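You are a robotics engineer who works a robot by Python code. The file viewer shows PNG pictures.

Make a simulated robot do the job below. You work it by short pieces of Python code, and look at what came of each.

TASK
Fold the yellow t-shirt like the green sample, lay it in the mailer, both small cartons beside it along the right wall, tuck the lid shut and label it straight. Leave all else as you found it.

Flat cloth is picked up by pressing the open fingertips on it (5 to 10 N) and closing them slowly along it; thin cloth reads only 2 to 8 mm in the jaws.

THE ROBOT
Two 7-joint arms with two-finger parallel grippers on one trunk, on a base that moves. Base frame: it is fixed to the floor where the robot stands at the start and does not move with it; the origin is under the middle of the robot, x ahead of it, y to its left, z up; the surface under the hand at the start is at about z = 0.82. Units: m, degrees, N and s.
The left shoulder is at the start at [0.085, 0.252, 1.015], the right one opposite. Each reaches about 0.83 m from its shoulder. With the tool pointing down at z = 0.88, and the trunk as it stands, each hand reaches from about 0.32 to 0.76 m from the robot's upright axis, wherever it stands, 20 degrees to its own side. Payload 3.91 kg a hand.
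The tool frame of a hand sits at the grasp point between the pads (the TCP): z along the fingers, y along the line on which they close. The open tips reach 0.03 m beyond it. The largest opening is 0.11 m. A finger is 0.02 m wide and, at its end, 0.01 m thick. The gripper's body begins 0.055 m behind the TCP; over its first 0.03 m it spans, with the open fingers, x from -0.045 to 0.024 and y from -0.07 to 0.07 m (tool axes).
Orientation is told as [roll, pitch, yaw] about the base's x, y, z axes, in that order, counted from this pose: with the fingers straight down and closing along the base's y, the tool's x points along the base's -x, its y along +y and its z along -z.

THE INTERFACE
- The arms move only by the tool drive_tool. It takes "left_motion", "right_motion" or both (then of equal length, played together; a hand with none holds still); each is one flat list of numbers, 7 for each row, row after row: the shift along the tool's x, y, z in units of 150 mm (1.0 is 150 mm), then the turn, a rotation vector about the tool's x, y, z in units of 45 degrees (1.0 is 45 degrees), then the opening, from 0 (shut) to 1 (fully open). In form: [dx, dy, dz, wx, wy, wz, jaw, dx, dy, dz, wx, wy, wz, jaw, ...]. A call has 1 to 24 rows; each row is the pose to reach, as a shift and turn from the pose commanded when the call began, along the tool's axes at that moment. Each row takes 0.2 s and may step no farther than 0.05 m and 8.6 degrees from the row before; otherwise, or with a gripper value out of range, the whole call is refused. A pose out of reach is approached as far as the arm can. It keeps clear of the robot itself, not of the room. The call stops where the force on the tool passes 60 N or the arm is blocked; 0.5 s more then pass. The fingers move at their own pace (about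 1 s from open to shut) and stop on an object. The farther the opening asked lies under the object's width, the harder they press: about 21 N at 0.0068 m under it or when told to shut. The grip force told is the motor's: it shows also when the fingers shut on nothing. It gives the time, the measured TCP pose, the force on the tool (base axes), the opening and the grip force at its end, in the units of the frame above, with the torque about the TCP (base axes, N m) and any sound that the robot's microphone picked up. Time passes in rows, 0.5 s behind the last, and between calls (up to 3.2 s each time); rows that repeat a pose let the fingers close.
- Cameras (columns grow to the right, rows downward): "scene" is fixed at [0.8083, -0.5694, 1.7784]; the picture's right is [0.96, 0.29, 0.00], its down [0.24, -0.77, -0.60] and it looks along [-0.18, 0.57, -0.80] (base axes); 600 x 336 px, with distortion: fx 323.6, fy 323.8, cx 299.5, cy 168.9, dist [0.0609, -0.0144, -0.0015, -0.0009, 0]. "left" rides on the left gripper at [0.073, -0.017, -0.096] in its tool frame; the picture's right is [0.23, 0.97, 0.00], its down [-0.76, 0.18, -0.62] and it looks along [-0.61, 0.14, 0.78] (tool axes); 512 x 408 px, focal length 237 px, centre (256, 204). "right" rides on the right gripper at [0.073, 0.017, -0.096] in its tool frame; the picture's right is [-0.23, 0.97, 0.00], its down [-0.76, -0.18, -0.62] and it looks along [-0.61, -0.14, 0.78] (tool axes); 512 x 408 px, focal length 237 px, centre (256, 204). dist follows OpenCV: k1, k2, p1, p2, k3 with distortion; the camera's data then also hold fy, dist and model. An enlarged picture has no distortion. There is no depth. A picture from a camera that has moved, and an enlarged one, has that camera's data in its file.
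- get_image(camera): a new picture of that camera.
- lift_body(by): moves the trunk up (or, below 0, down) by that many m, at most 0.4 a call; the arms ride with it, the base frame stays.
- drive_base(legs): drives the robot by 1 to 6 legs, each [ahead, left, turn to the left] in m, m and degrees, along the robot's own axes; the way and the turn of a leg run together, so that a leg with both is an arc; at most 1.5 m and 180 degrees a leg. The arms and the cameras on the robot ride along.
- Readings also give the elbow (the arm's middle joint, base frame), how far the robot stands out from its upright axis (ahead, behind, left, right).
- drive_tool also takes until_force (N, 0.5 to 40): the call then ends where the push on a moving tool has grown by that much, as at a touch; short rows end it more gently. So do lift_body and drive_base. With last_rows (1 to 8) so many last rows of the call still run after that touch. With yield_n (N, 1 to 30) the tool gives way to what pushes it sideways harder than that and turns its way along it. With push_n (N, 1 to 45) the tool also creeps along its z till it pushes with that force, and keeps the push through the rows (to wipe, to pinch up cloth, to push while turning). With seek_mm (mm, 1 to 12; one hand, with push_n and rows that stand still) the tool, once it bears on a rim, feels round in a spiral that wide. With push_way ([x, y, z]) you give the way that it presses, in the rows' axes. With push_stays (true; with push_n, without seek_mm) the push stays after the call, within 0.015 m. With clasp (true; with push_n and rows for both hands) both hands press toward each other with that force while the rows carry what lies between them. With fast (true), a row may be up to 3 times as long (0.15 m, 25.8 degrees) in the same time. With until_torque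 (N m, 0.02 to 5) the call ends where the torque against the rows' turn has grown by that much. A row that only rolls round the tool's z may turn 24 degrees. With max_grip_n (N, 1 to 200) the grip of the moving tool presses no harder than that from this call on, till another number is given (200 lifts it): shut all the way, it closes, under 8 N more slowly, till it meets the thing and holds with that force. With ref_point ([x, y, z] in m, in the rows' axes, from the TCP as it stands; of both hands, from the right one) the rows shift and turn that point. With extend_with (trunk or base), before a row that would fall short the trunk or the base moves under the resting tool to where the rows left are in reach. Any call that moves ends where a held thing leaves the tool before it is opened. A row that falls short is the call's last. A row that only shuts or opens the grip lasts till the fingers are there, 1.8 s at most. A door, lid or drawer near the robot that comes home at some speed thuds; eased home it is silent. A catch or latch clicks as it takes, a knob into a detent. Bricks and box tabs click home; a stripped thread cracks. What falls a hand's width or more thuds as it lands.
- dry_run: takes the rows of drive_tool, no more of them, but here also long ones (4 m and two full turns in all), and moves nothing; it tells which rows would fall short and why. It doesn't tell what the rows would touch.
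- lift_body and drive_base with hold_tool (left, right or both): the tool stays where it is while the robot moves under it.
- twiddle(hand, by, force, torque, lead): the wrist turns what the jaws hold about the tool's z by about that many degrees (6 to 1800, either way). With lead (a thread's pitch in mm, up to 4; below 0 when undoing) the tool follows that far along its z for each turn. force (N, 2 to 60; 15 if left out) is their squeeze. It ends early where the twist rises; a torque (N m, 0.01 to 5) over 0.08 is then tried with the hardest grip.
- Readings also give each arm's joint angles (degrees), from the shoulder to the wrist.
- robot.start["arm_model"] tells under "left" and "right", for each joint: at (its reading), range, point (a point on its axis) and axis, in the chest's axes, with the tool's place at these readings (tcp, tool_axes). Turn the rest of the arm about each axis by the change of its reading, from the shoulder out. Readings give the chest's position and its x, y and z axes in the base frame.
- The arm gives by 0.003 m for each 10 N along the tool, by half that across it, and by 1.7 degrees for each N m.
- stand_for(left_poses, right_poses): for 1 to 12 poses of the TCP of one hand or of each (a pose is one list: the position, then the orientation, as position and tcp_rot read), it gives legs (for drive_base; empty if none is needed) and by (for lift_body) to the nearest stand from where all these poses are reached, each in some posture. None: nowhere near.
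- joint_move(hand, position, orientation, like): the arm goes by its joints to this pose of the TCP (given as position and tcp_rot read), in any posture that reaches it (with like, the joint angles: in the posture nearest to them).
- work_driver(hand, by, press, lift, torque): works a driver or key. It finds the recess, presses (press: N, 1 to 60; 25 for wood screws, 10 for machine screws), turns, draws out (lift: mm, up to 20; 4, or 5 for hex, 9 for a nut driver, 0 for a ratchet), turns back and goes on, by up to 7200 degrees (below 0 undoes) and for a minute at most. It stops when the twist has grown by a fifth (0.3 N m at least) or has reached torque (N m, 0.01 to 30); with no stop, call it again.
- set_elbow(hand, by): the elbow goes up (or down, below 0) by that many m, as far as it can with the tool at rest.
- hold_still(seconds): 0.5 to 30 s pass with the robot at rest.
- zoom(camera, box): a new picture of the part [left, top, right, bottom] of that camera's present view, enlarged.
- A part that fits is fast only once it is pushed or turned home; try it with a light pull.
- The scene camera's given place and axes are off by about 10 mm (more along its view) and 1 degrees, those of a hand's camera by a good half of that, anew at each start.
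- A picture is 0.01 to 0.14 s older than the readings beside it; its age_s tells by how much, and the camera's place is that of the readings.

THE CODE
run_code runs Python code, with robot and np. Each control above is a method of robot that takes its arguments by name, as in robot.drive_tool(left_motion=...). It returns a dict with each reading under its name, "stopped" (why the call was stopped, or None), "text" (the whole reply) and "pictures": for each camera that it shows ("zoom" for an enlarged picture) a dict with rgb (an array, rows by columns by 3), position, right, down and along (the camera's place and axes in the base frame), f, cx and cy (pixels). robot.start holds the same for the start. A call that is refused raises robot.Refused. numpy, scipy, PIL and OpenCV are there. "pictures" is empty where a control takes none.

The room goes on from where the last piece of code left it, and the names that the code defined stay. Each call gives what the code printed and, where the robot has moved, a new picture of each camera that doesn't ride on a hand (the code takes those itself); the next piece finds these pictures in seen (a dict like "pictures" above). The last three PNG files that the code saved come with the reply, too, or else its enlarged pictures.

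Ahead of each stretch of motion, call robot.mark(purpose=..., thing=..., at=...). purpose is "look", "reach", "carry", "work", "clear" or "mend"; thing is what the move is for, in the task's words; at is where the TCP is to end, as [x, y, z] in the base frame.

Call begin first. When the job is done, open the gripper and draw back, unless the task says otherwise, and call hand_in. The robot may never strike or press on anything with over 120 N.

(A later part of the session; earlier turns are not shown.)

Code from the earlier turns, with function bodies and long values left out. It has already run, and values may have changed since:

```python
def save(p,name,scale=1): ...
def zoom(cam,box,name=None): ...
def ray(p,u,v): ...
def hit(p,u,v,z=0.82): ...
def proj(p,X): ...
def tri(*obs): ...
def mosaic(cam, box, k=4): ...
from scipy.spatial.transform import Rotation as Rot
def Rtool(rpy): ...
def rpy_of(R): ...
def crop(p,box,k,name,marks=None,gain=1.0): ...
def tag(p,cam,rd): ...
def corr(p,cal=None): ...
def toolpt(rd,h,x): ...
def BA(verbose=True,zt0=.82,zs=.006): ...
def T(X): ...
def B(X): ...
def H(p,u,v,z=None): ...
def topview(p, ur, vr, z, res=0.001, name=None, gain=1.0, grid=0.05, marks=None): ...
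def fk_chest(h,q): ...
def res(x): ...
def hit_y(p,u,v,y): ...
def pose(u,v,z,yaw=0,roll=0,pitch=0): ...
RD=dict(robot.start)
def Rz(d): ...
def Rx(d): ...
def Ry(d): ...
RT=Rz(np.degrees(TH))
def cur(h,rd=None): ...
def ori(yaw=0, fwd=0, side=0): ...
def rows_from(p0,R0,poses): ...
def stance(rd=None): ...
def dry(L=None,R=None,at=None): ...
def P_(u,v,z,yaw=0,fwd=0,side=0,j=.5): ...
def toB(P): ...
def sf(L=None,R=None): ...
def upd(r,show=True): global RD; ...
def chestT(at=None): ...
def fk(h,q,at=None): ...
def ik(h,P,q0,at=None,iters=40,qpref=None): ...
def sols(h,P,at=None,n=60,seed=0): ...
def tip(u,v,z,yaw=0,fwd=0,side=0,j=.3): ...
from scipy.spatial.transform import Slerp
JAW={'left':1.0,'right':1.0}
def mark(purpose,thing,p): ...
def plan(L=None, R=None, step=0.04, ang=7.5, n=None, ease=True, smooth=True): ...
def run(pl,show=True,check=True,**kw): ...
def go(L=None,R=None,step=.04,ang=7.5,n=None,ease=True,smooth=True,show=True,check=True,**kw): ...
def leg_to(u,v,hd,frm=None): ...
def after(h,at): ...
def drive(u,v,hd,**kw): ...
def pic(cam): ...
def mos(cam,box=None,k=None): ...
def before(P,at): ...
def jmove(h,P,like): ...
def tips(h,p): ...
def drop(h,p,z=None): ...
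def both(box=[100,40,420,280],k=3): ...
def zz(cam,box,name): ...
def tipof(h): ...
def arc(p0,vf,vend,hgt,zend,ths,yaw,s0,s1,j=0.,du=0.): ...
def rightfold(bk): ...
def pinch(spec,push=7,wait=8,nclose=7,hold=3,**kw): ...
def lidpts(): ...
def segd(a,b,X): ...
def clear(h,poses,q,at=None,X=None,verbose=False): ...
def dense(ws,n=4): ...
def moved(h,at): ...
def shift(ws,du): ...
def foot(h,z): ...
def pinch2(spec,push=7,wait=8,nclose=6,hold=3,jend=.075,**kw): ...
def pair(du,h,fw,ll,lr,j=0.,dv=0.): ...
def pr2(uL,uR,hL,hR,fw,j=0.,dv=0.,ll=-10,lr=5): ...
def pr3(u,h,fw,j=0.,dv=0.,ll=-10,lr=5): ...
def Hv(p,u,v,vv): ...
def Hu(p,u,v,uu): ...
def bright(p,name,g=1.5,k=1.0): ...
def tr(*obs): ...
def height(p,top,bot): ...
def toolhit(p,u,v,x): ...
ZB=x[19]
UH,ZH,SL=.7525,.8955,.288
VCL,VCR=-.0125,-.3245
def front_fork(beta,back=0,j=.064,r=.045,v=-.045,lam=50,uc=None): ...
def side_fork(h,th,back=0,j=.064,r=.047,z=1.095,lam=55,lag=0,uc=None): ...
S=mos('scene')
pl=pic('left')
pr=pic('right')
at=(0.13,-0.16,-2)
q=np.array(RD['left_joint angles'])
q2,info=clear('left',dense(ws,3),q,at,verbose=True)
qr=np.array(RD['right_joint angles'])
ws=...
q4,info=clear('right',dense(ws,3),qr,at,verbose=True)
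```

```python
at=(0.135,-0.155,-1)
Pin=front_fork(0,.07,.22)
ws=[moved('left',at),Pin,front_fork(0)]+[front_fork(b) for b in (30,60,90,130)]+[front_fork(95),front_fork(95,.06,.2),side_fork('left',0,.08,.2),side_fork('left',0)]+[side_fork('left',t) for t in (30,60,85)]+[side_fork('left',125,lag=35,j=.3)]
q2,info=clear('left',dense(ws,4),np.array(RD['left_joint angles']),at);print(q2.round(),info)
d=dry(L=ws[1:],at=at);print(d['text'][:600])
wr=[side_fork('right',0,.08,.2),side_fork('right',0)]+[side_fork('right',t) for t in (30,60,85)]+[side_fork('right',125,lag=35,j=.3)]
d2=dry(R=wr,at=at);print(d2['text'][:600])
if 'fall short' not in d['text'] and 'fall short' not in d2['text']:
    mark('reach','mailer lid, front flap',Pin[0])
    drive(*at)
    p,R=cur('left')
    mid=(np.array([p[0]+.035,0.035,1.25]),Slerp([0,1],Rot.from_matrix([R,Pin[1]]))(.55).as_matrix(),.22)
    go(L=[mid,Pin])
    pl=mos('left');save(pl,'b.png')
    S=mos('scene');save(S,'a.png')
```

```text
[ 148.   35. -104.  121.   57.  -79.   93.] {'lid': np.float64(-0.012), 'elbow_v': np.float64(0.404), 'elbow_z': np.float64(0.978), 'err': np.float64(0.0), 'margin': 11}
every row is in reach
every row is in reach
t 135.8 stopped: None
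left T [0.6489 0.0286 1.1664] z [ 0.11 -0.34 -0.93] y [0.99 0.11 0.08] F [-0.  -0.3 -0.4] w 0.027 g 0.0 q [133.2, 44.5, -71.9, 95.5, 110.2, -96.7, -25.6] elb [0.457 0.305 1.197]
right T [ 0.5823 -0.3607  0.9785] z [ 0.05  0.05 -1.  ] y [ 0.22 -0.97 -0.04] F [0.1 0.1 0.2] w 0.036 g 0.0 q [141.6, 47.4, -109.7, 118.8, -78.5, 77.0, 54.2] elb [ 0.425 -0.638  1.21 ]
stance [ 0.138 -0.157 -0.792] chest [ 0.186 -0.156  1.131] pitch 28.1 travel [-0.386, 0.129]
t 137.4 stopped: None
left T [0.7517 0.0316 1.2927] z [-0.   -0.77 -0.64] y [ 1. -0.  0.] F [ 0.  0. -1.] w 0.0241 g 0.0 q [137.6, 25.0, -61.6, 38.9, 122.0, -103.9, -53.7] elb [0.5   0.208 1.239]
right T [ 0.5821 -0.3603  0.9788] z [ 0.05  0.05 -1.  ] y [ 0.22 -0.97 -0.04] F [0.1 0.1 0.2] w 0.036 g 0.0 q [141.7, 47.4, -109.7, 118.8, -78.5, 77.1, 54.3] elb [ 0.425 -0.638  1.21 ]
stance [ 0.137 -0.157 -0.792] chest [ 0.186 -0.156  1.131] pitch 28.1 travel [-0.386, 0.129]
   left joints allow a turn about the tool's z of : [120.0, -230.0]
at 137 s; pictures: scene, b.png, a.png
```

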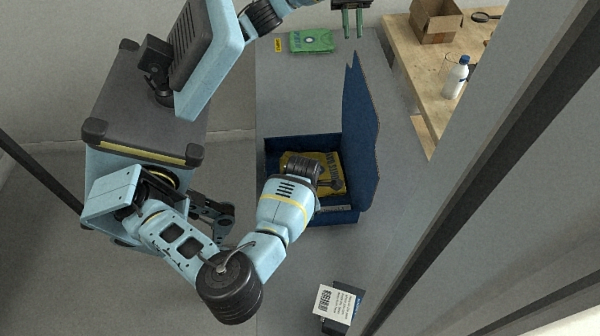

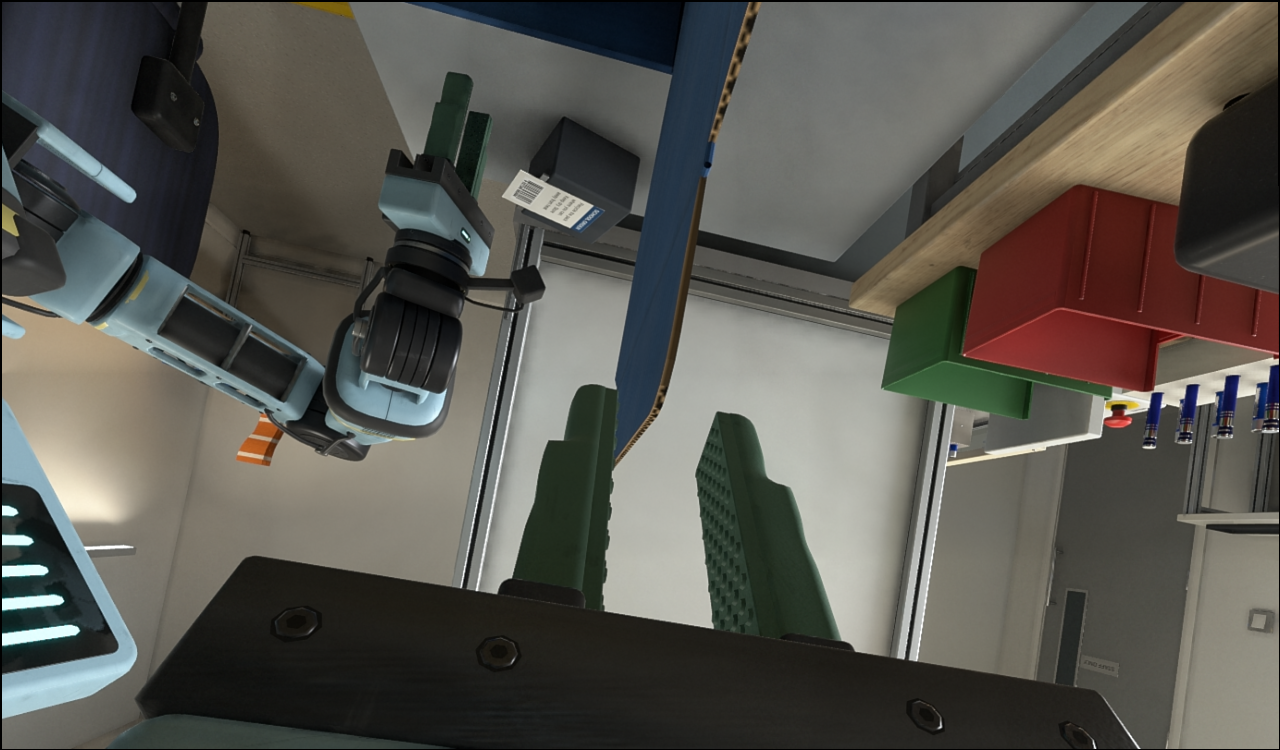

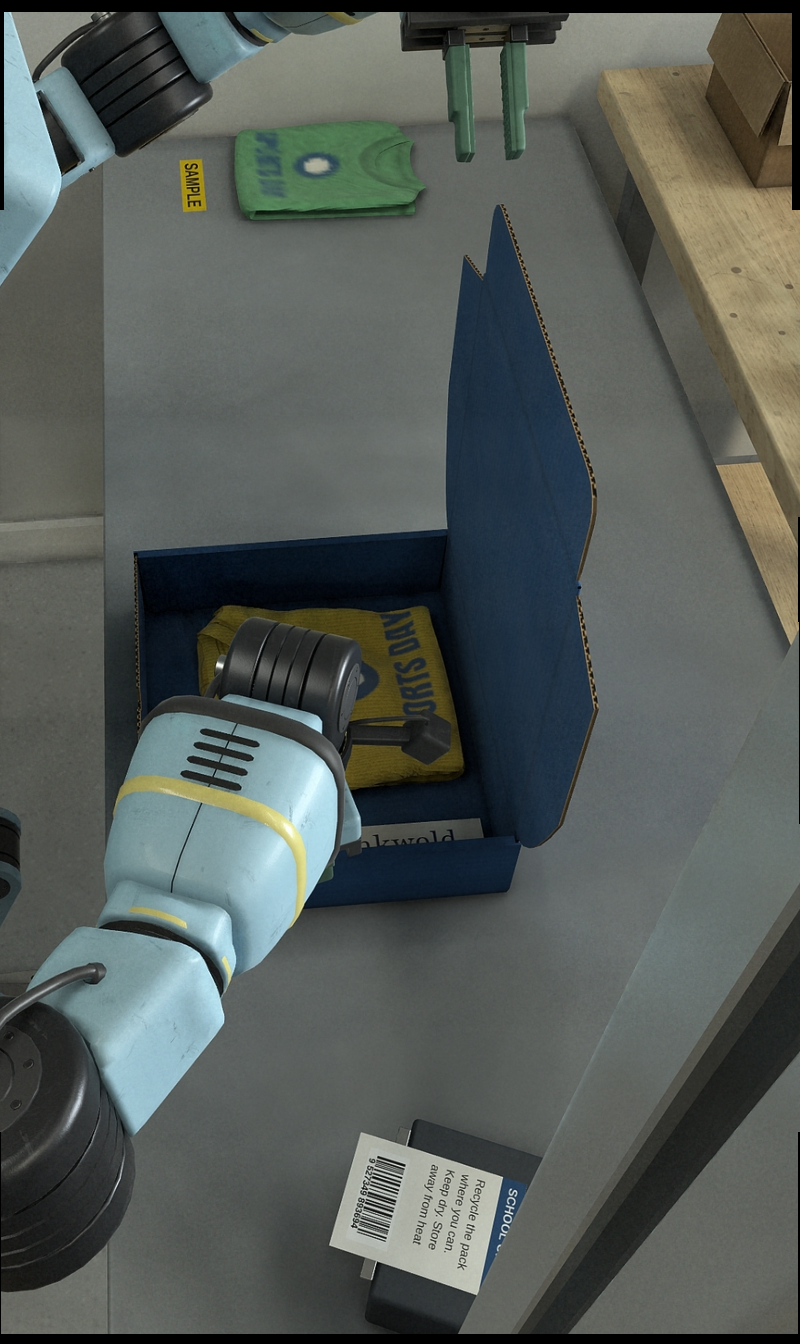

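```python
PL0=pl;S0=S
print('crease corner',Hv(pl,709,160,VCL),'edge',Hv(pl,690,260,VCL),Hv(pl,676,335,VCL), 'corner',Hv(pl,660,405,VCL-.01))
print('tri crease',tr((pl,709,160),(S,485,279)))
print('finger tips mid', Hv(pl,615,390,tipof('left')[1]),Hv(pl,717,413,tipof('left')[1]),tipof('left'))
z=zz('left',[190,35,270,105],'c.png');ZL0=z
print(z['rgb'].shape)
for px in [(545,240),(520,350),(472,590),(528,235),(490,400)]:
    o,d=ray(corr(pl),*px);print(px,T(o).round(3),T(d).round(3))
for px in [(460,1333),(800,610),(520,1333),(800,880)]:
    o,d=ray(corr(S),*px);print(px,T(o).round(3),T(d).round(3))
```

```text
crease corner [ 0.7549 -0.0125  1.1855] edge [ 0.7546 -0.0125  1.2166] [ 0.7544 -0.0125  1.2396] corner [ 0.7547 -0.0225  1.2586]
tri crease (array([ 0.754 , -0.0155,  1.1831]), [0.0014, 0.0014])
finger tips mid [0.7387 0.0085 1.2644] [0.7658 0.0085 1.2648] [0.7516 0.0085 1.2735]
(408, 512, 3)
(545, 240) [0.732 0.158 1.3  ] [-0.103 -0.902 -0.42 ]
(520, 350) [0.732 0.158 1.3  ] [-0.116 -0.958 -0.262]
(472, 590) [0.732 0.158 1.3  ] [-0.122 -0.984  0.13 ]
(528, 235) [0.732 0.158 1.3  ] [-0.129 -0.899 -0.42 ]
(490, 400) [0.732 0.158 1.3  ] [-0.149 -0.973 -0.176]
(460, 1333) [ 0.534 -0.831  1.781] [ 0.126  0.169 -0.977]
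(800, 610) [ 0.534 -0.831  1.781] [ 0.414  0.566 -0.713]
(520, 1333) [ 0.534 -0.831  1.781] [ 0.166  0.165 -0.972]
(800, 880) [ 0.534 -0.831  1.781] [ 0.395  0.409 -0.822]
at 137 s; pictures: c.png
```

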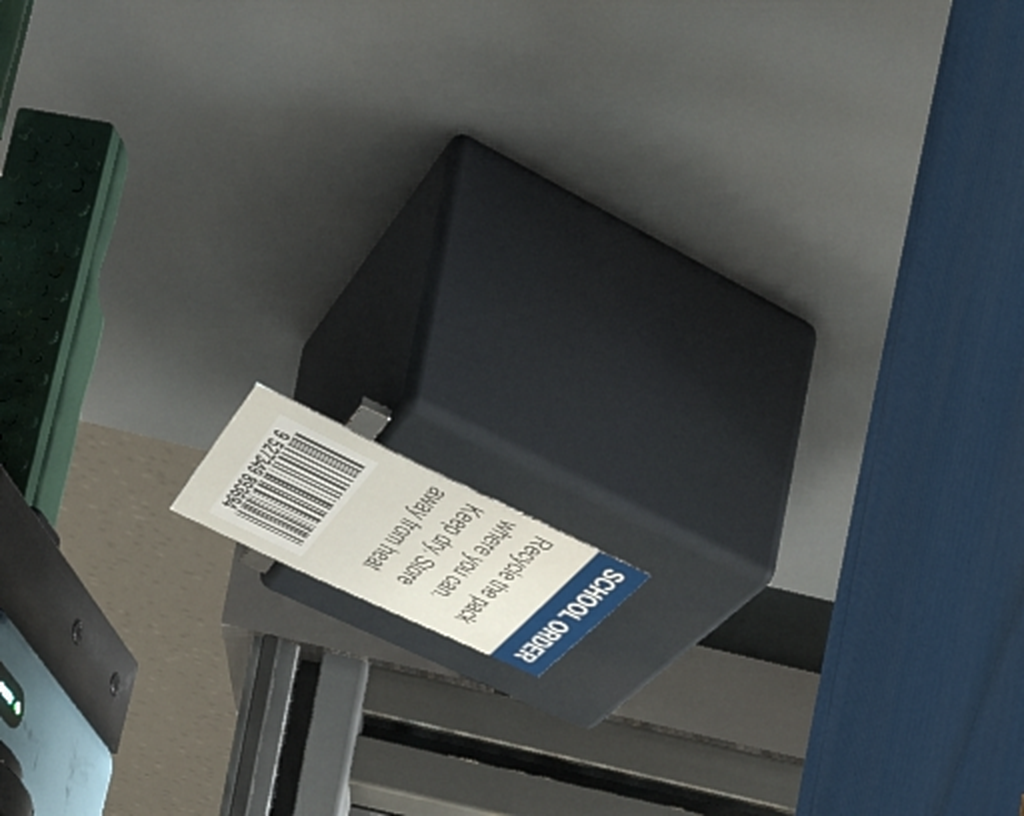

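```python
A1=tr((ZL0,129,191),(S0,360,1133));A2=tr((ZL0,84.5,254),(S0,329,1246));print(A1,A2)
zl=(A1[0][2]+A2[0][2])/2
print([H(ZL0,x/2,y/2,zl).round(4) for x,y in [(258,382),(169,508),(651,574),(538,677),(405,405),(772,578),(592,725),(262,578),(367,398)]])
print([H(ZL0,x/2,y/2).round(4) for x,y in [(461,135),(815,330),(303,348)]])
UC=.7538
mark('work','mailer lid, front flap',front_fork(130,uc=UC)[0])
r=go(L=[front_fork(0,0,.16,uc=UC)])
print(RD['left_ft_torque'])
r=go(L=[front_fork(b,uc=UC) for b in (0.5,10,20,30,45,60)],ang=5)
print(RT.T@np.array(RD['left_ft_torque']))
pl=mos('left');save(pl,'b.png')
S=mos('scene');save(S,'a.png')
```

```text
(array([ 0.6047, -0.5505,  0.8937]), [0.0026, 0.0026]) (array([ 0.5756, -0.6206,  0.8949]), [0.0023, 0.0023])
[array([ 0.6074, -0.55  ,  0.8943]), array([ 0.5776, -0.6222,  0.8943]), array([ 0.7126, -0.5946,  0.8943]), array([ 0.6834, -0.6672,  0.8943]), array([ 0.6452, -0.5438,  0.8943]), array([ 0.7452, -0.5815,  0.8943]), array([ 0.701 , -0.689 ,  0.8943]), array([ 0.6018, -0.6483,  0.8943]), array([ 0.6355, -0.5449,  0.8943])]
[array([ 0.6457, -0.5485,  0.8187]), array([ 0.7446, -0.5894,  0.8187]), array([ 0.5991, -0.6587,  0.8187])]
t 138.4 stopped: None
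left T [ 0.7544 -0.0212  1.2474] z [ 0.   -0.76 -0.65] y [ 1. -0.  0.] F [ 0.4  0.1 -0.9] w 0.0191 g 0.1 q [131.5, 26.1, -62.9, 52.1, 121.9, -94.0, -48.6] elb [0.509 0.213 1.206]
right T [ 0.5821 -0.3603  0.9788] z [ 0.05  0.05 -1.  ] y [ 0.22 -0.97 -0.04] F [ 0.1 -0.   0.3] w 0.036 g 0.0 q [141.7, 47.4, -109.7, 118.8, -78.5, 77.1, 54.2] elb [ 0.425 -0.638  1.21 ]
stance [ 0.138 -0.157 -0.792] chest [ 0.186 -0.156  1.131] pitch 28.1 travel [-0.386, 0.129]
   left joints allow a turn about the tool's z of : [120.0, -230.0]
[-0.11, 0.01, -0.02]
t 142.1 stopped: stopped in row 14 (left hand): the held thing left the tool; the commanded pose is now the measured one
left T [ 0.6971 -0.0222  1.2191] z [ 0.56 -0.77 -0.32] y [ 0.5  -0.    0.86] F [ 0.7 -0.3  1.5] w 0.0087 g 4.0 q [115.7, 52.7, -58.1, 110.1, 91.6, -47.9, -58.4] elb [0.435 0.342 1.129]
right T [ 0.5821 -0.3604  0.9788] z [ 0.05  0.05 -1.  ] y [ 0.22 -0.97 -0.04] F [0.1 0.1 0.2] w 0.036 g 0.1 q [141.5, 47.4, -109.8, 118.8, -78.6, 77.0, 54.2] elb [ 0.425 -0.638  1.211]
stance [ 0.138 -0.157 -0.792] chest [ 0.186 -0.156  1.132] pitch 28.0 travel [-0.386, 0.128]
   left joints allow a turn about the tool's z of : [110.0, -230.0]
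   stopped in row 14 (left hand) : the held thing left the tool; the commanded pose is now the measured one
[-0.0438  0.1581 -0.13  ]
at 142 s; pictures: scene, b.png, a.png
```

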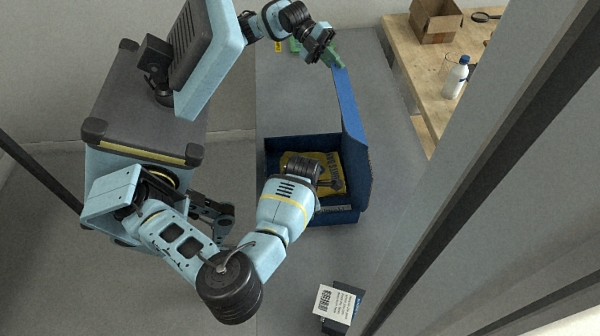

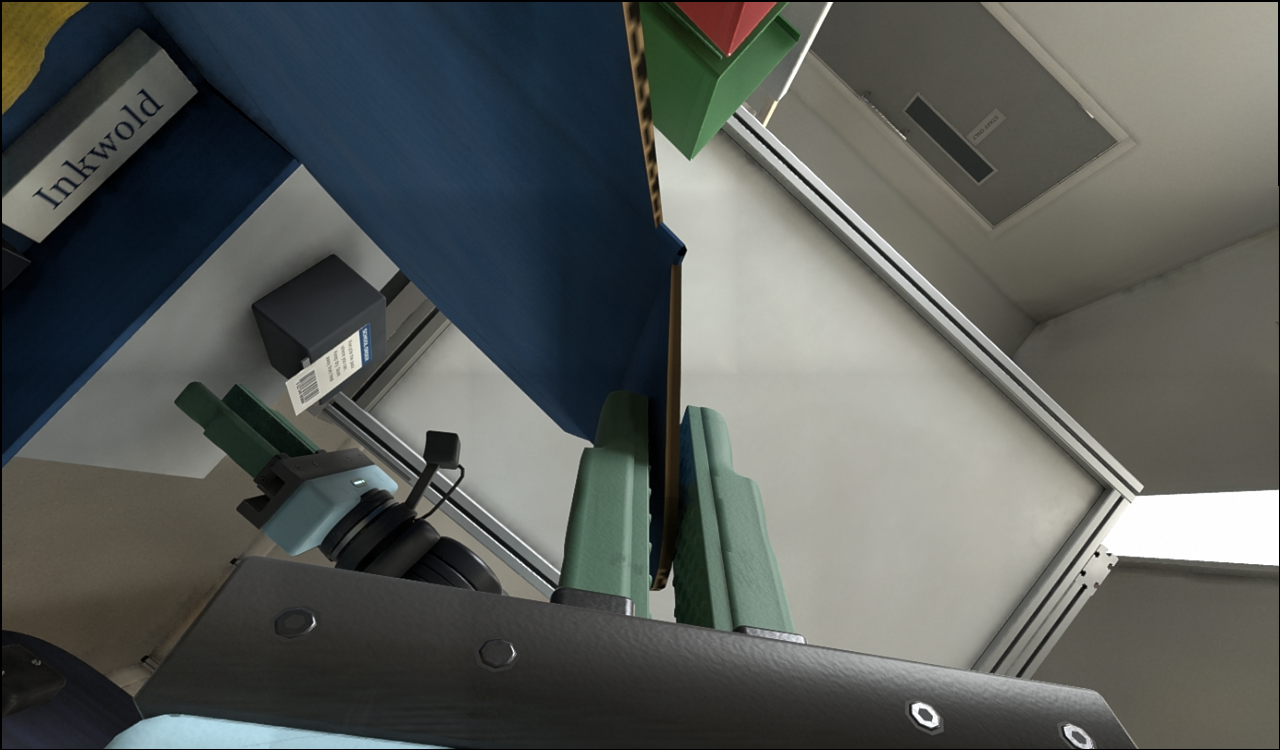

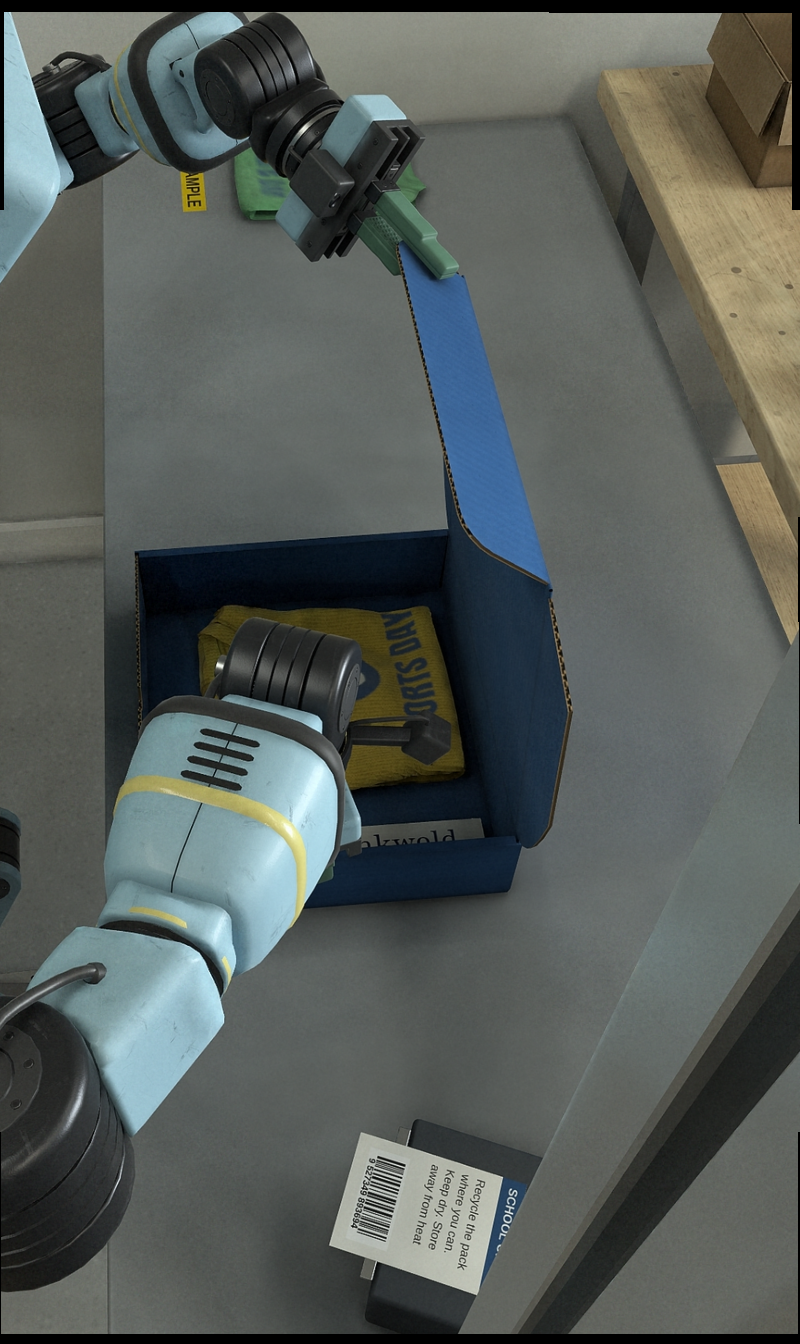

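```python
def lidang(X): return np.degrees(np.arctan2(X[2]-ZH,UH-X[0]))
c=Hv(pl,678,250,VCL);e=Hv(pl,662,585,VCL-.012)
print(c,e,'lid',lidang(c),'flap dir from vertical',np.degrees(np.arctan2(c[0]-e[0],e[2]-c[2])))
c2=Hv(S,551,588,VCR);print(c2,lidang(c2),np.hypot(c2[0]-UH,c2[2]-ZH))
e2=Hv(S,450,490,VCR+.035);print(e2,np.degrees(np.arctan2(c2[0]-e2[0],e2[2]-c2[2])),np.hypot(*(e2-c2)[[0,2]]))
print(JAW,tipof('left'))
```

```text
[ 0.7382 -0.0125  1.1867] [ 0.6849 -0.0245  1.2303] lid 87.18177606053317 flap dir from vertical 50.72135790738219
[ 0.7367 -0.3245  1.1823] 86.85080274022994 0.287269806851312
[ 0.6752 -0.2895  1.2371] 48.31079414897303 0.08235897802269118
{'left': np.float64(0.064), 'right': np.float64(0.33)} [ 0.7138 -0.0452  1.2094]
at 142 s; pictures: none, as the robot has not moved
```

```python
UC=.751
r=go(L=[front_fork(b,uc=UC) for b in (70,80,90,100,110,120,130)],ang=6.5)
print(RT.T@np.array(RD['left_ft_torque']))
pl=mos('left');save(pl,'b.png')
S=mos('scene');save(S,'a.png')
```

```text
t 144.9 stopped: None
left T [ 0.7007 -0.0226  1.146 ] z [ 0.48 -0.76  0.43] y [-0.65  0.01  0.76] F [-0.1  0.5  8.5] w 0.0087 g 4.1 q [75.0, 48.9, -44.6, 112.5, 22.8, 9.9, -74.7] elb [0.397 0.33  0.978]
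right T [ 0.5818 -0.3605  0.9787] z [ 0.05  0.05 -1.  ] y [ 0.22 -0.97 -0.04] F [0.1 0.1 0.1] w 0.036 g 0.0 q [141.5, 47.4, -109.8, 118.8, -78.6, 77.0, 54.3] elb [ 0.425 -0.638  1.211]
stance [ 0.138 -0.157 -0.792] chest [ 0.185 -0.156  1.131] pitch 28.0 travel [-0.386, 0.128]
   left joints allow a turn about the tool's z of : [180.0, -290.0]
[-0.2223 -0.2551 -0.09  ]
at 145 s; pictures: scene, b.png, a.png
```

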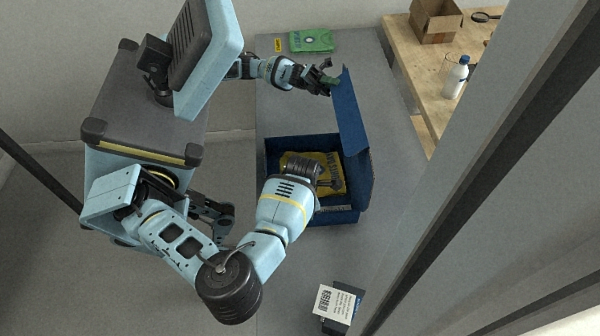

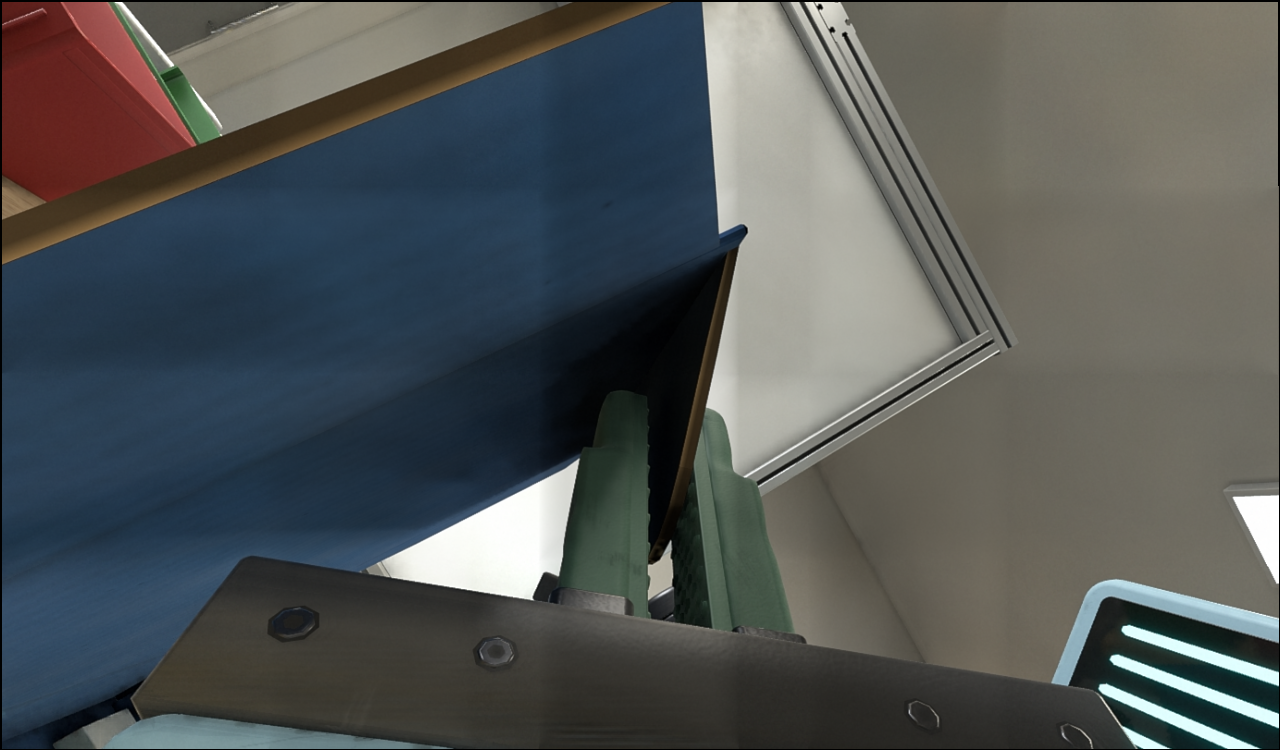

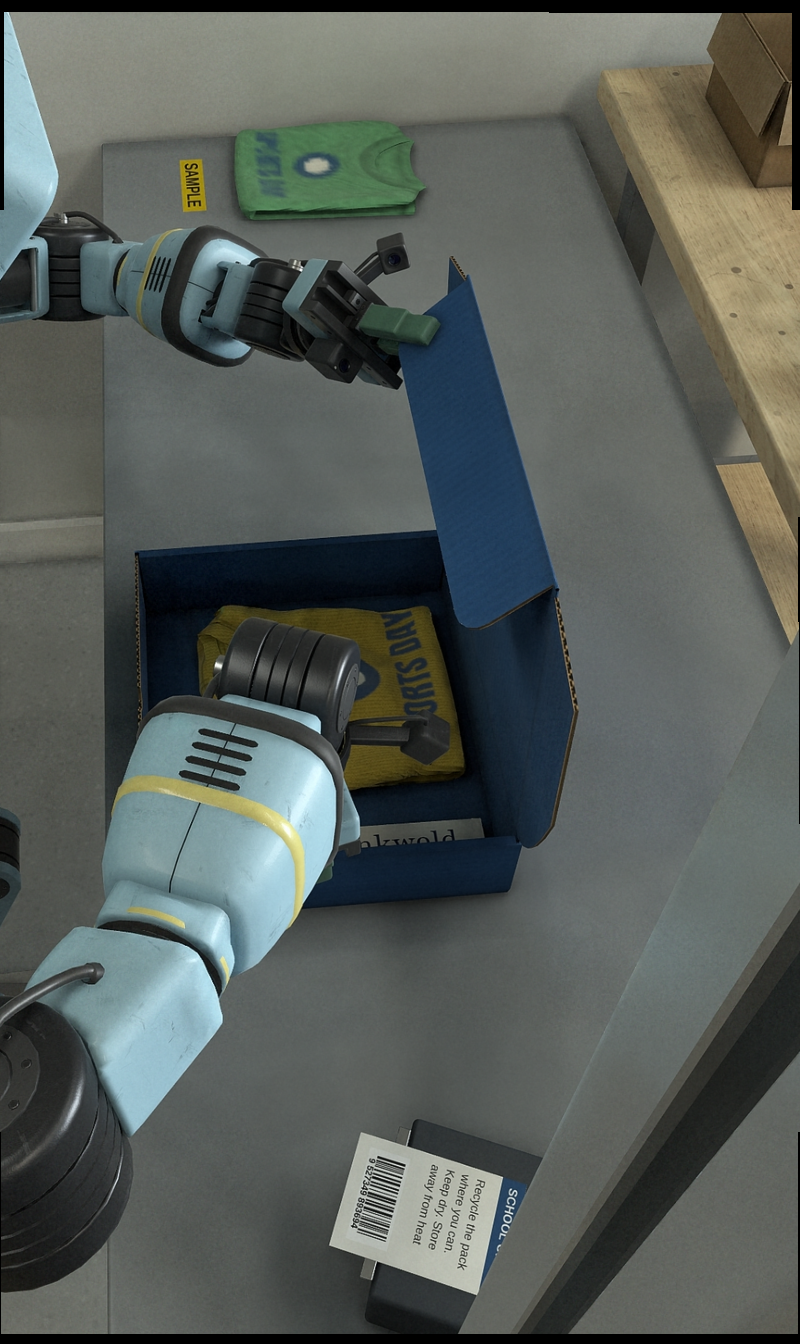

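```python
c=Hv(pl,740,235,VCL);e=Hv(pl,688,470,VCL)
print(c,e,'lid',lidang(c),'flap dir from vertical',np.degrees(np.arctan2(c[0]-e[0],e[2]-c[2])))
c2=Hv(S,555,589,VCR);print(c2,lidang(c2),np.hypot(c2[0]-UH,c2[2]-ZH))
e2=Hv(S,500,618,VCR);print(e2,np.degrees(np.arctan2(c2[0]-e2[0],e2[2]-c2[2])),np.hypot(*(e2-c2)[[0,2]]))
e2=Hv(S,456,605,VCR+.02);print(e2,np.degrees(np.arctan2(c2[0]-e2[0],e2[2]-c2[2])),np.hypot(*(e2-c2)[[0,2]]))
```

```text
[ 0.7411 -0.0125  1.1864] [ 0.7049 -0.0125  1.1525] lid 87.7509083903713 flap dir from vertical 133.15575173441732
[ 0.7394 -0.3245  1.1811] 87.37101806882833 0.28591654328972854
[ 0.7084 -0.3245  1.157 ] 127.82277094195949 0.03924614335932379
[ 0.6848 -0.3045  1.1489] 120.57149244723128 0.06339633916600483
at 145 s; pictures: none, as the robot has not moved
```

```python
UC=.749
mark('clear','mailer lid, front flap',front_fork(95,.06,uc=UC)[0])
r=go(L=[front_fork(115,uc=UC,j=.1),front_fork(100,0.005,uc=UC,j=.22),front_fork(92,.06,uc=UC,j=.24)],ang=6.5)
print(RT.T@np.array(RD['left_ft_torque']))
pl=mos('left');save(pl,'b.png')
S=mos('scene');save(S,'a.png')
```

```text
t 147.3 stopped: None
left T [0.6474 0.0239 1.176 ] z [ 0.65 -0.76  0.01] y [-0.02 -0.01  1.  ] F [ 1.5 -0.7 -1.2] w 0.0275 g 0.0 q [102.5, 72.6, -62.1, 129.3, 63.4, -14.5, -60.8] elb [0.336 0.403 1.102]
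right T [ 0.5824 -0.3605  0.9788] z [ 0.05  0.05 -1.  ] y [ 0.22 -0.97 -0.04] F [ 0.1 -0.1  0.3] w 0.036 g 0.2 q [141.5, 47.4, -109.8, 118.8, -78.6, 77.0, 54.2] elb [ 0.425 -0.638  1.211]
stance [ 0.138 -0.157 -0.792] chest [ 0.186 -0.156  1.132] pitch 28.1 travel [-0.386, 0.128]
   left joints allow a turn about the tool's z of : [240.0, -260.0]
[-0.123  -0.0904 -0.09  ]
at 147 s; pictures: scene, b.png, a.png
```

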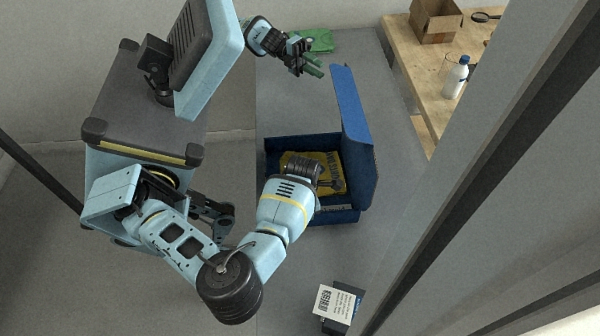

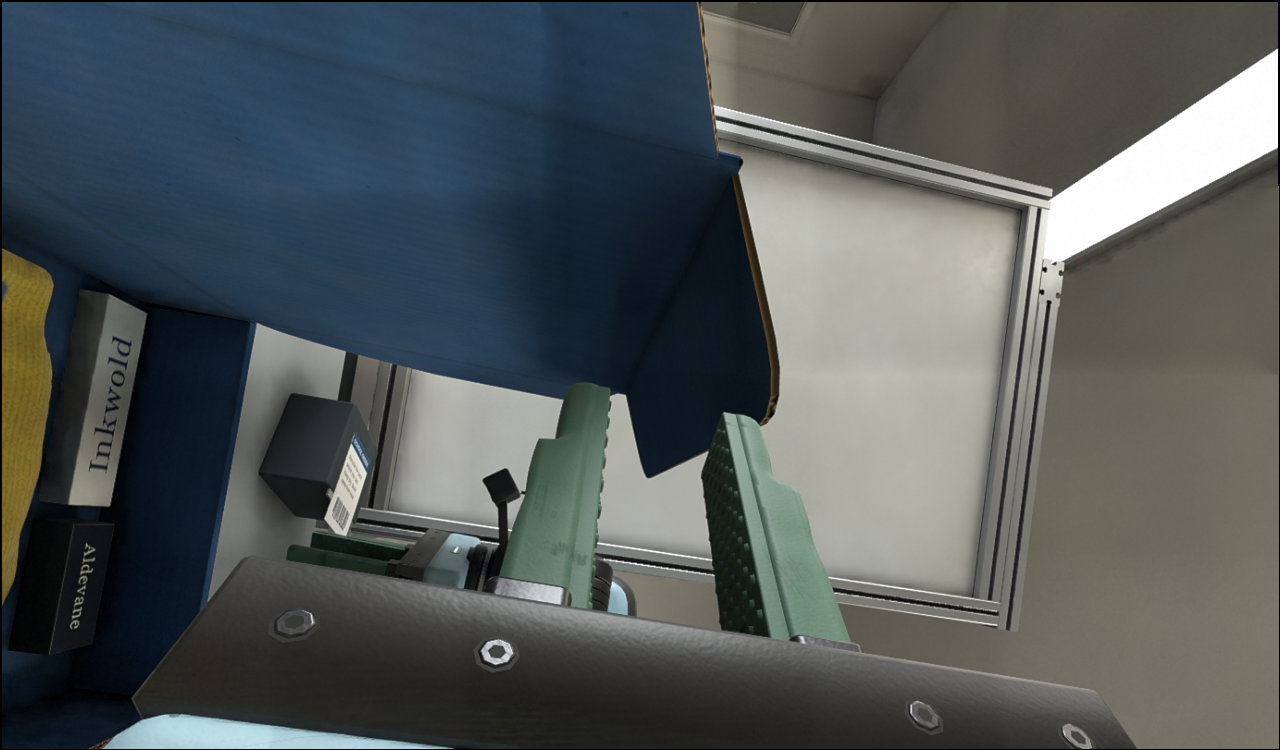

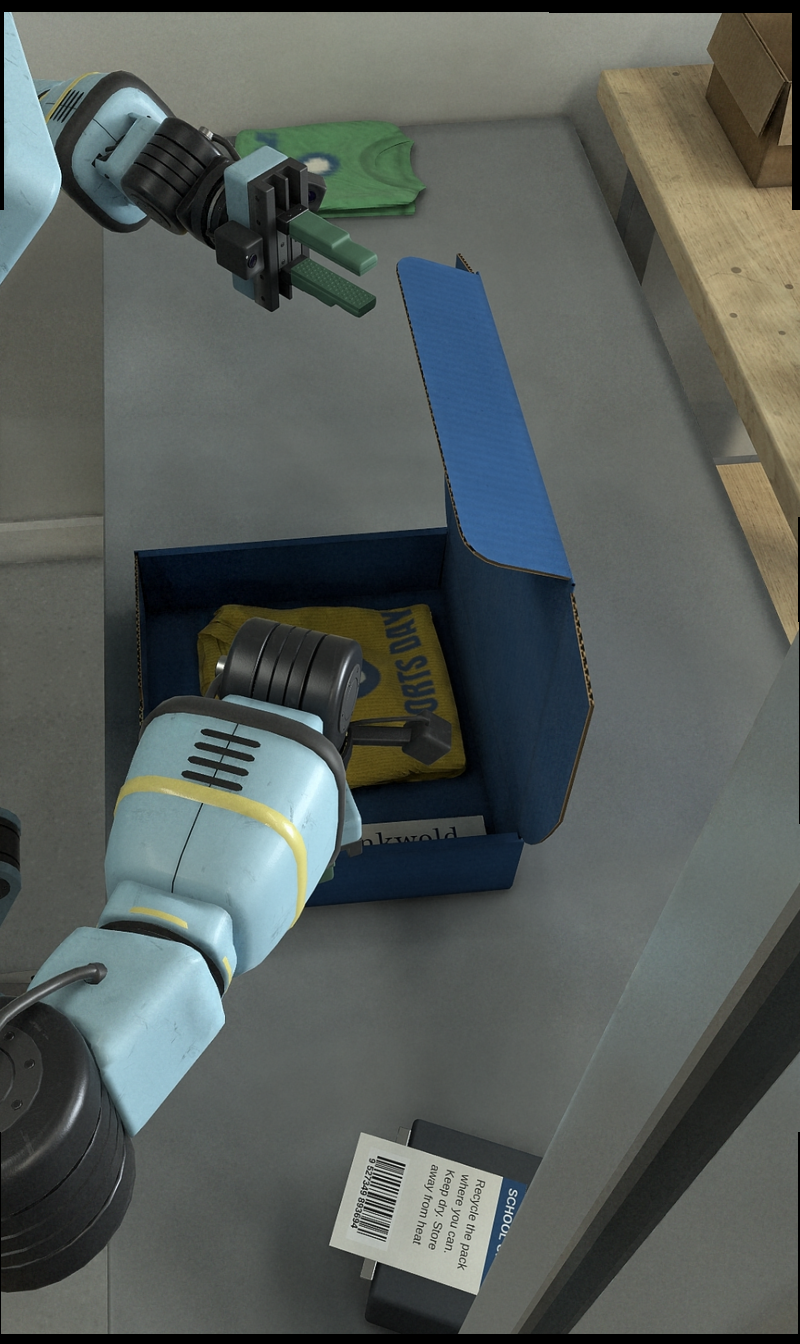

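```python
c=Hv(pl,738,162,VCL);e=Hv(pl,768,335,VCL)
print(c,e,'lid',lidang(c),'flap',np.degrees(np.arctan2(c[0]-e[0],e[2]-c[2])))
c2=Hv(S,571,582,VCR);e2=Hv(S,500,568,VCR);print(c2,lidang(c2),np.degrees(np.arctan2(c2[0]-e2[0],e2[2]-c2[2])))
print('tri',tr((pl,738,162),(S,478,274)))
print('box corners',[H(S,x,y,ZB).round(4) for x,y in[(135,552),(445,527),(523,841)]],[H(S0,x,y,ZB).round(4) for x,y in[(135,552),(445,530),(520,845)]])
# side-flap outline from the start mosaic (right flap flat, in plane u=UH)
print([Hu(S0,x,y,.754).round(3) for x,y in[(521,841),(530,847),(543,843),(556,833),(563,822),(598,708),(579,598)]])
def lidframe(al):
    a=np.radians(al);return np.array([-np.cos(a),0,np.sin(a)]),np.array([-np.sin(a),0,-np.cos(a)])
def wprof(s): return np.interp(s,[.008,.02,.04,.07,.1,.125,.26,.284],[0,.02,.042,.06,.07,.072,.072,0])
def lidpts(al=90,pl_=0,pr_=0,g=72,st=.006):
    s_,n_=lidframe(al);O=np.array([UH,0,ZH]);V=np.array([0,1.,0]);out={}
    out['panel']=np.array([O+s*s_+v*V for s in np.arange(0,SL+1e-6,st) for v in np.linspace(VCR,VCL,53)])
    for k,ph,sg,vc in(('L',pl_,1,VCL),('R',pr_,-1,VCR)):
        d=sg*np.cos(np.radians(ph))*V+np.sin(np.radians(ph))*n_
        out[k]=np.array([O+vc*V+s*s_+w*d for s in np.arange(.008,.284,st) for w in np.linspace(0,wprof(s),13)])
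    d=np.cos(np.radians(g))*s_+np.sin(np.radians(g))*n_
    out['front']=np.array([O+SL*s_+w*d+v*V for w in np.linspace(0,.072,13) for v in np.linspace(VCR,VCL,53)])
    return out
def boxd(X,lo,hi):
    lo=np.array(lo);hi=np.array(hi);d=np.maximum(lo-X,X-hi)
    return (np.linalg.norm(np.maximum(d,0),axis=1)+np.minimum(d.max(1),0)).min()
def tooldist(h,P,X):
    Y=(X-P[0])@P[1];w=P[2]*.11/2;sg=-1 if h=='left' else 1
    fp=min(boxd(Y,[-.009,w,.005],[.009,w+.009,.03]),boxd(Y,[-.011,w,-.055],[.011,w+.015,.005]))
    fm=min(boxd(Y,[-.009,-w-.009,.005],[.009,-w,.03]),boxd(Y,[-.011,-w-.015,-.055],[.011,-w,.005]))
    body=min(boxd(Y,[-.045,-.07,-.085],[.024,.07,-.055]),boxd(Y,[-.045,-.07,-.2],[.045,.07,-.085]))
    cam=min(np.linalg.norm(Y-[.085,sg*.017,-.1],axis=1).min()-.025,boxd(Y,[0,-.02,-.15],[.09,.02,-.11]))
    return np.array([fp,fm,body,cam])
def straddle(h,al,phi=100,w=.056,sB=.205,d=.04,out=0,R=None):
    sg=1 if h=='left' else -1
    y=np.array([.716,-sg*.537,.447]);z=np.array([-.095,-sg*.71,-.70]);z/=np.linalg.norm(z);y-=z*(y@z);y/=np.linalg.norm(y)
    R=np.stack([np.cross(y,z),y,z],1) if R is None else R
    s_,n_=lidframe(al);V=np.array([0,1.,0]);ph=np.radians(phi)
    fd=sg*np.cos(ph)*V+np.sin(ph)*n_;fn=sg*np.sin(ph)*V-np.cos(ph)*n_
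    Bp=np.array([UH,VCL if sg>0 else VCR,ZH])+sB*s_+d*fd+(.0015+out)*fn
    return (Bp-R@np.array([-sg*.007,-w/2,.029]),R,w/.11)
for h in('left','right'):
    for al,phi in[(90,55),(90,75),(90,100),(75,100),(60,100),(45,100),(30,100),(22,100)]:
        P=straddle(h,al,phi);L=lidpts(al,phi,phi)
        print(h,al,phi,P[0].round(3),{k:tooldist(h,P,X).round(3).tolist() for k,X in L.items() if k!=('R' if h=='left' else 'L')})
```

```text
[ 0.7523 -0.0125  1.1885] [ 0.7041 -0.0125  1.2046] lid 89.95810866836416 flap 71.42820652072041
[ 0.7484 -0.3245  1.1866] 89.18803099671923 69.01313916736939
tri (array([ 0.7489, -0.01  ,  1.1861]), [0.0022, 0.0022])
box corners [array([ 0.4597, -0.0006,  0.8953]), array([0.7511, 0.003 , 0.8953]), array([ 0.7566, -0.3374,  0.8953])] [array([ 0.4597, -0.0006,  0.8953]), array([ 0.7505, -0.0009,  0.8953]), array([ 0.7536, -0.3407,  0.8953])]
[array([ 0.754, -0.34 ,  0.9  ]), array([ 0.754, -0.358,  0.923]), array([ 0.754, -0.377,  0.962]), array([ 0.754, -0.392,  1.001]), array([ 0.754, -0.397,  1.024]), array([ 0.754, -0.396,  1.154]), array([ 0.754, -0.329,  1.176])]
left 90 55 [0.748 0.02  1.129] {'panel': [0.007, 0.037, 0.04, 0.107], 'L': [0.008, 0.0, 0.036, 0.104], 'front': [0.031, 0.078, 0.039, 0.107]}
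left 90 75 [0.742 0.008 1.129] {'panel': [0.001, 0.033, 0.031, 0.094], 'L': [0.002, 0.001, 0.036, 0.098], 'front': [0.021, 0.071, 0.029, 0.094]}
left 90 100 [ 0.74  -0.009  1.129] {'panel': [0.001, 0.029, 0.018, 0.078], 'L': [0.003, 0.001, 0.025, 0.083], 'front': [0.012, 0.059, 0.015, 0.078]}
left 75 100 [ 0.689 -0.009  1.112] {'panel': [0.005, 0.03, 0.015, 0.083], 'L': [0.017, 0.0, 0.022, 0.085], 'front': [0.033, 0.058, 0.015, 0.083]}
left 60 100 [ 0.643 -0.009  1.082] {'panel': [0.007, 0.03, 0.023, 0.093], 'L': [0.025, 0.001, 0.023, 0.093], 'front': [0.055, 0.06, 0.023, 0.094]}
left 45 100 [ 0.607 -0.009  1.041] {'panel': [0.006, 0.027, 0.033, 0.102], 'L': [0.024, 0.001, 0.033, 0.102], 'front': [0.076, 0.065, 0.037, 0.107]}
left 30 100 [ 0.583 -0.009  0.993] {'panel': [0.0, 0.024, 0.042, 0.104], 'L': [0.019, 0.001, 0.042, 0.104], 'front': [0.095, 0.072, 0.05, 0.121]}
left 22 100 [ 0.575 -0.009  0.964] {'panel': [-0.003, 0.023, 0.046, 0.101], 'L': [0.015, 0.001, 0.046, 0.101], 'front': [0.104, 0.074, 0.056, 0.129]}
right 90 55 [ 0.748 -0.357  1.129] {'panel': [0.007, 0.037, 0.044, 0.074], 'R': [0.008, 0.0, 0.044, 0.069], 'front': [0.031, 0.078, 0.044, 0.053]}
right 90 75 [ 0.742 -0.345  1.129] {'panel': [0.001, 0.033, 0.032, 0.071], 'R': [0.002, 0.001, 0.038, 0.069], 'front': [0.021, 0.071, 0.032, 0.043]}
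right 90 100 [ 0.74  -0.328  1.129] {'panel': [0.001, 0.029, 0.018, 0.065], 'R': [0.003, 0.001, 0.025, 0.067], 'front': [0.012, 0.059, 0.018, 0.033]}
right 75 100 [ 0.689 -0.328  1.112] {'panel': [0.005, 0.03, 0.024, 0.048], 'R': [0.017, 0.0, 0.025, 0.058], 'front': [0.033, 0.058, 0.025, 0.042]}
right 60 100 [ 0.643 -0.328  1.082] {'panel': [0.007, 0.03, 0.034, 0.042], 'R': [0.025, 0.001, 0.034, 0.051], 'front': [0.055, 0.06, 0.04, 0.042]}
right 45 100 [ 0.607 -0.328  1.041] {'panel': [0.006, 0.027, 0.042, 0.05], 'R': [0.024, 0.001, 0.042, 0.055], 'front': [0.076, 0.065, 0.055, 0.05]}
right 30 100 [ 0.583 -0.328  0.993] {'panel': [0.0, 0.024, 0.048, 0.068], 'R': [0.019, 0.001, 0.048, 0.068], 'front': [0.095, 0.072, 0.067, 0.068]}
right 22 100 [ 0.575 -0.328  0.964] {'panel': [-0.003, 0.023, 0.05, 0.078], 'R': [0.015, 0.001, 0.05, 0.078], 'front': [0.104, 0.074, 0.072, 0.079]}
at 147 s; pictures: none, as the robot has not moved
```

```python
VCL,VCR=-.0105,-.3222;UH=.7515
L0=lidpts(89.7,0,0,71);LID=np.concatenate(list(L0.values()))
PLi=side_fork('left',0,.055,.22,uc=.750);PRi=side_fork('right',0,.055,.22,uc=.7525)
def mixR(A,B_,s): return Slerp([0,1],Rot.from_matrix([A,B_]))(s).as_matrix()
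def atTip(t,R,j): return (np.array(t)-.03*R[:,2],R,j)
pL,RL=cur('left');pR,RR=cur('right')
wl=[atTip([.672,.045,1.16],mixR(RL,PLi[1],.33),.22),atTip([.70,.08,1.14],mixR(RL,PLi[1],.67),.22),PLi]
wr=[atTip([.615,-.385,1.01],mixR(RR,PRi[1],.33),.26),atTip([.68,-.413,1.085],mixR(RR,PRi[1],.7),.22),PRi]
pln=plan(wl,wr)
for h in pln:
    print(h,len(pln[h]),np.min([tooldist(h,P,LID) for P in pln[h]],0).round(3),clear(h,pln[h],np.array(RD[h+'_joint angles']))) 
print(dry(L=pln['left'],R=pln['right'])['text'][:300])
# whole following sequence
for h in pln:
    q,_=clear(h,pln[h],np.array(RD[h+'_joint angles']))
    ws=[pln[h][-1],side_fork(h,0)]+[side_fork(h,t) for t in(30,60,95)]+[side_fork(h,110,lag=15,j=.12),side_fork(h,70,j=.15),side_fork(h,55,.05,.3),straddle(h,90,55,out=.02)]+[straddle(h,a) for a in(85,60,40,22)]
    q,info=clear(h,dense(ws,4),q);print(h,q.round(),info)
    for th in (30,60,95): print(th,{k:tooldist(h,side_fork(h,th),X).round(3).tolist() for k,X in lidpts(88,th-8,th-8,71).items() if k in('front','panel')})
```

```text
left 14 [0.015 0.02  0.085 0.119] (array([122.9299,  45.7935, -72.7207,  61.0257, 134.8618, -89.3834, -65.1226]), {'lid': np.float64(0.036), 'elbow_v': np.float64(0.409), 'elbow_z': np.float64(1.111), 'err': np.float64(0.0), 'margin': 15})
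right 14 [0.017 0.018 0.078 0.056] (array([128.5585,  42.951 , -84.0416,  53.847 , -37.7655,  90.5741, -71.8442]), {'lid': np.float64(0.036), 'elbow_v': np.float64(-0.617), 'elbow_z': np.float64(1.173), 'err': np.float64(0.0), 'margin': 24})
every row is in reach
left [110.  61. -84. 117. 119. -58. -89.] {'lid': np.float64(-0.045), 'elbow_v': np.float64(0.389), 'elbow_z': np.float64(1.097), 'err': np.float64(0.0), 'margin': 18}
30 {'panel': [0.04, 0.038, 0.086, 0.157], 'front': [0.087, 0.085, 0.057, 0.135]}
60 {'panel': [0.036, 0.036, 0.082, 0.153], 'front': [0.079, 0.07, 0.033, 0.1]}
95 {'panel': [0.035, 0.033, 0.074, 0.15], 'front': [0.06, 0.059, 0.023, 0.086]}
right [119.  61. -96. 115. -54.  56. -97.] {'lid': np.float64(-0.045), 'elbow_v': np.float64(-0.571), 'elbow_z': np.float64(1.123), 'err': np.float64(0.0), 'margin': 17}
30 {'panel': [0.04, 0.038, 0.098, 0.092], 'front': [0.087, 0.085, 0.075, 0.084]}
60 {'panel': [0.036, 0.036, 0.095, 0.088], 'front': [0.079, 0.07, 0.048, 0.051]}
95 {'panel': [0.035, 0.033, 0.087, 0.086], 'front': [0.06, 0.059, 0.031, 0.02]}
at 147 s; pictures: scene
```

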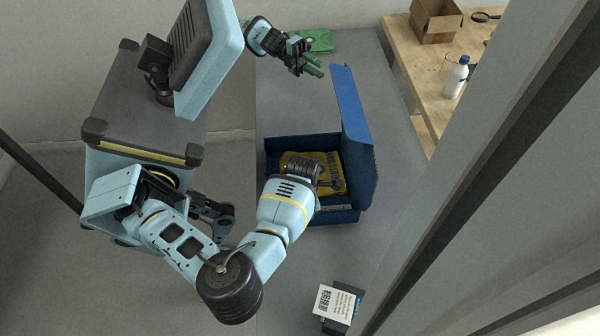

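```python
mark('reach','mailer lid, side flaps',side_fork('left',0)[0])
run(pln)
pl=mos('left');pr=mos('right');save(pl,'b.png');save(pr,'c.png')
S=mos('scene');save(S,'a.png')
```

```text
t 150.7 stopped: None
left T [0.7505 0.1059 1.1439] z [-0.   -0.82 -0.58] y [ 1.  0. -0.] F [-0.1  0.2 -0.8] w 0.0246 g 0.0 q [120.8, 45.1, -68.8, 60.7, 132.2, -90.6, -64.1] elb [0.465 0.308 1.147]
right T [ 0.7518 -0.4384  1.144 ] z [ 0.    0.82 -0.57] y [1. 0. 0.] F [ 0.1 -0.1  0. ] w 0.0241 g 0.0 q [127.8, 43.1, -82.8, 54.3, -38.7, 90.6, -71.6] elb [ 0.455 -0.618  1.172]
stance [ 0.137 -0.157 -0.792] chest [ 0.185 -0.156  1.133] pitch 27.9 travel [-0.386, 0.128]
   left joints allow a turn about the tool's z of : [110.0, -250.0]
   right joints allow a turn about the tool's z of : [260.0, -100.0]
at 151 s; pictures: scene, b.png, c.png, a.png
```

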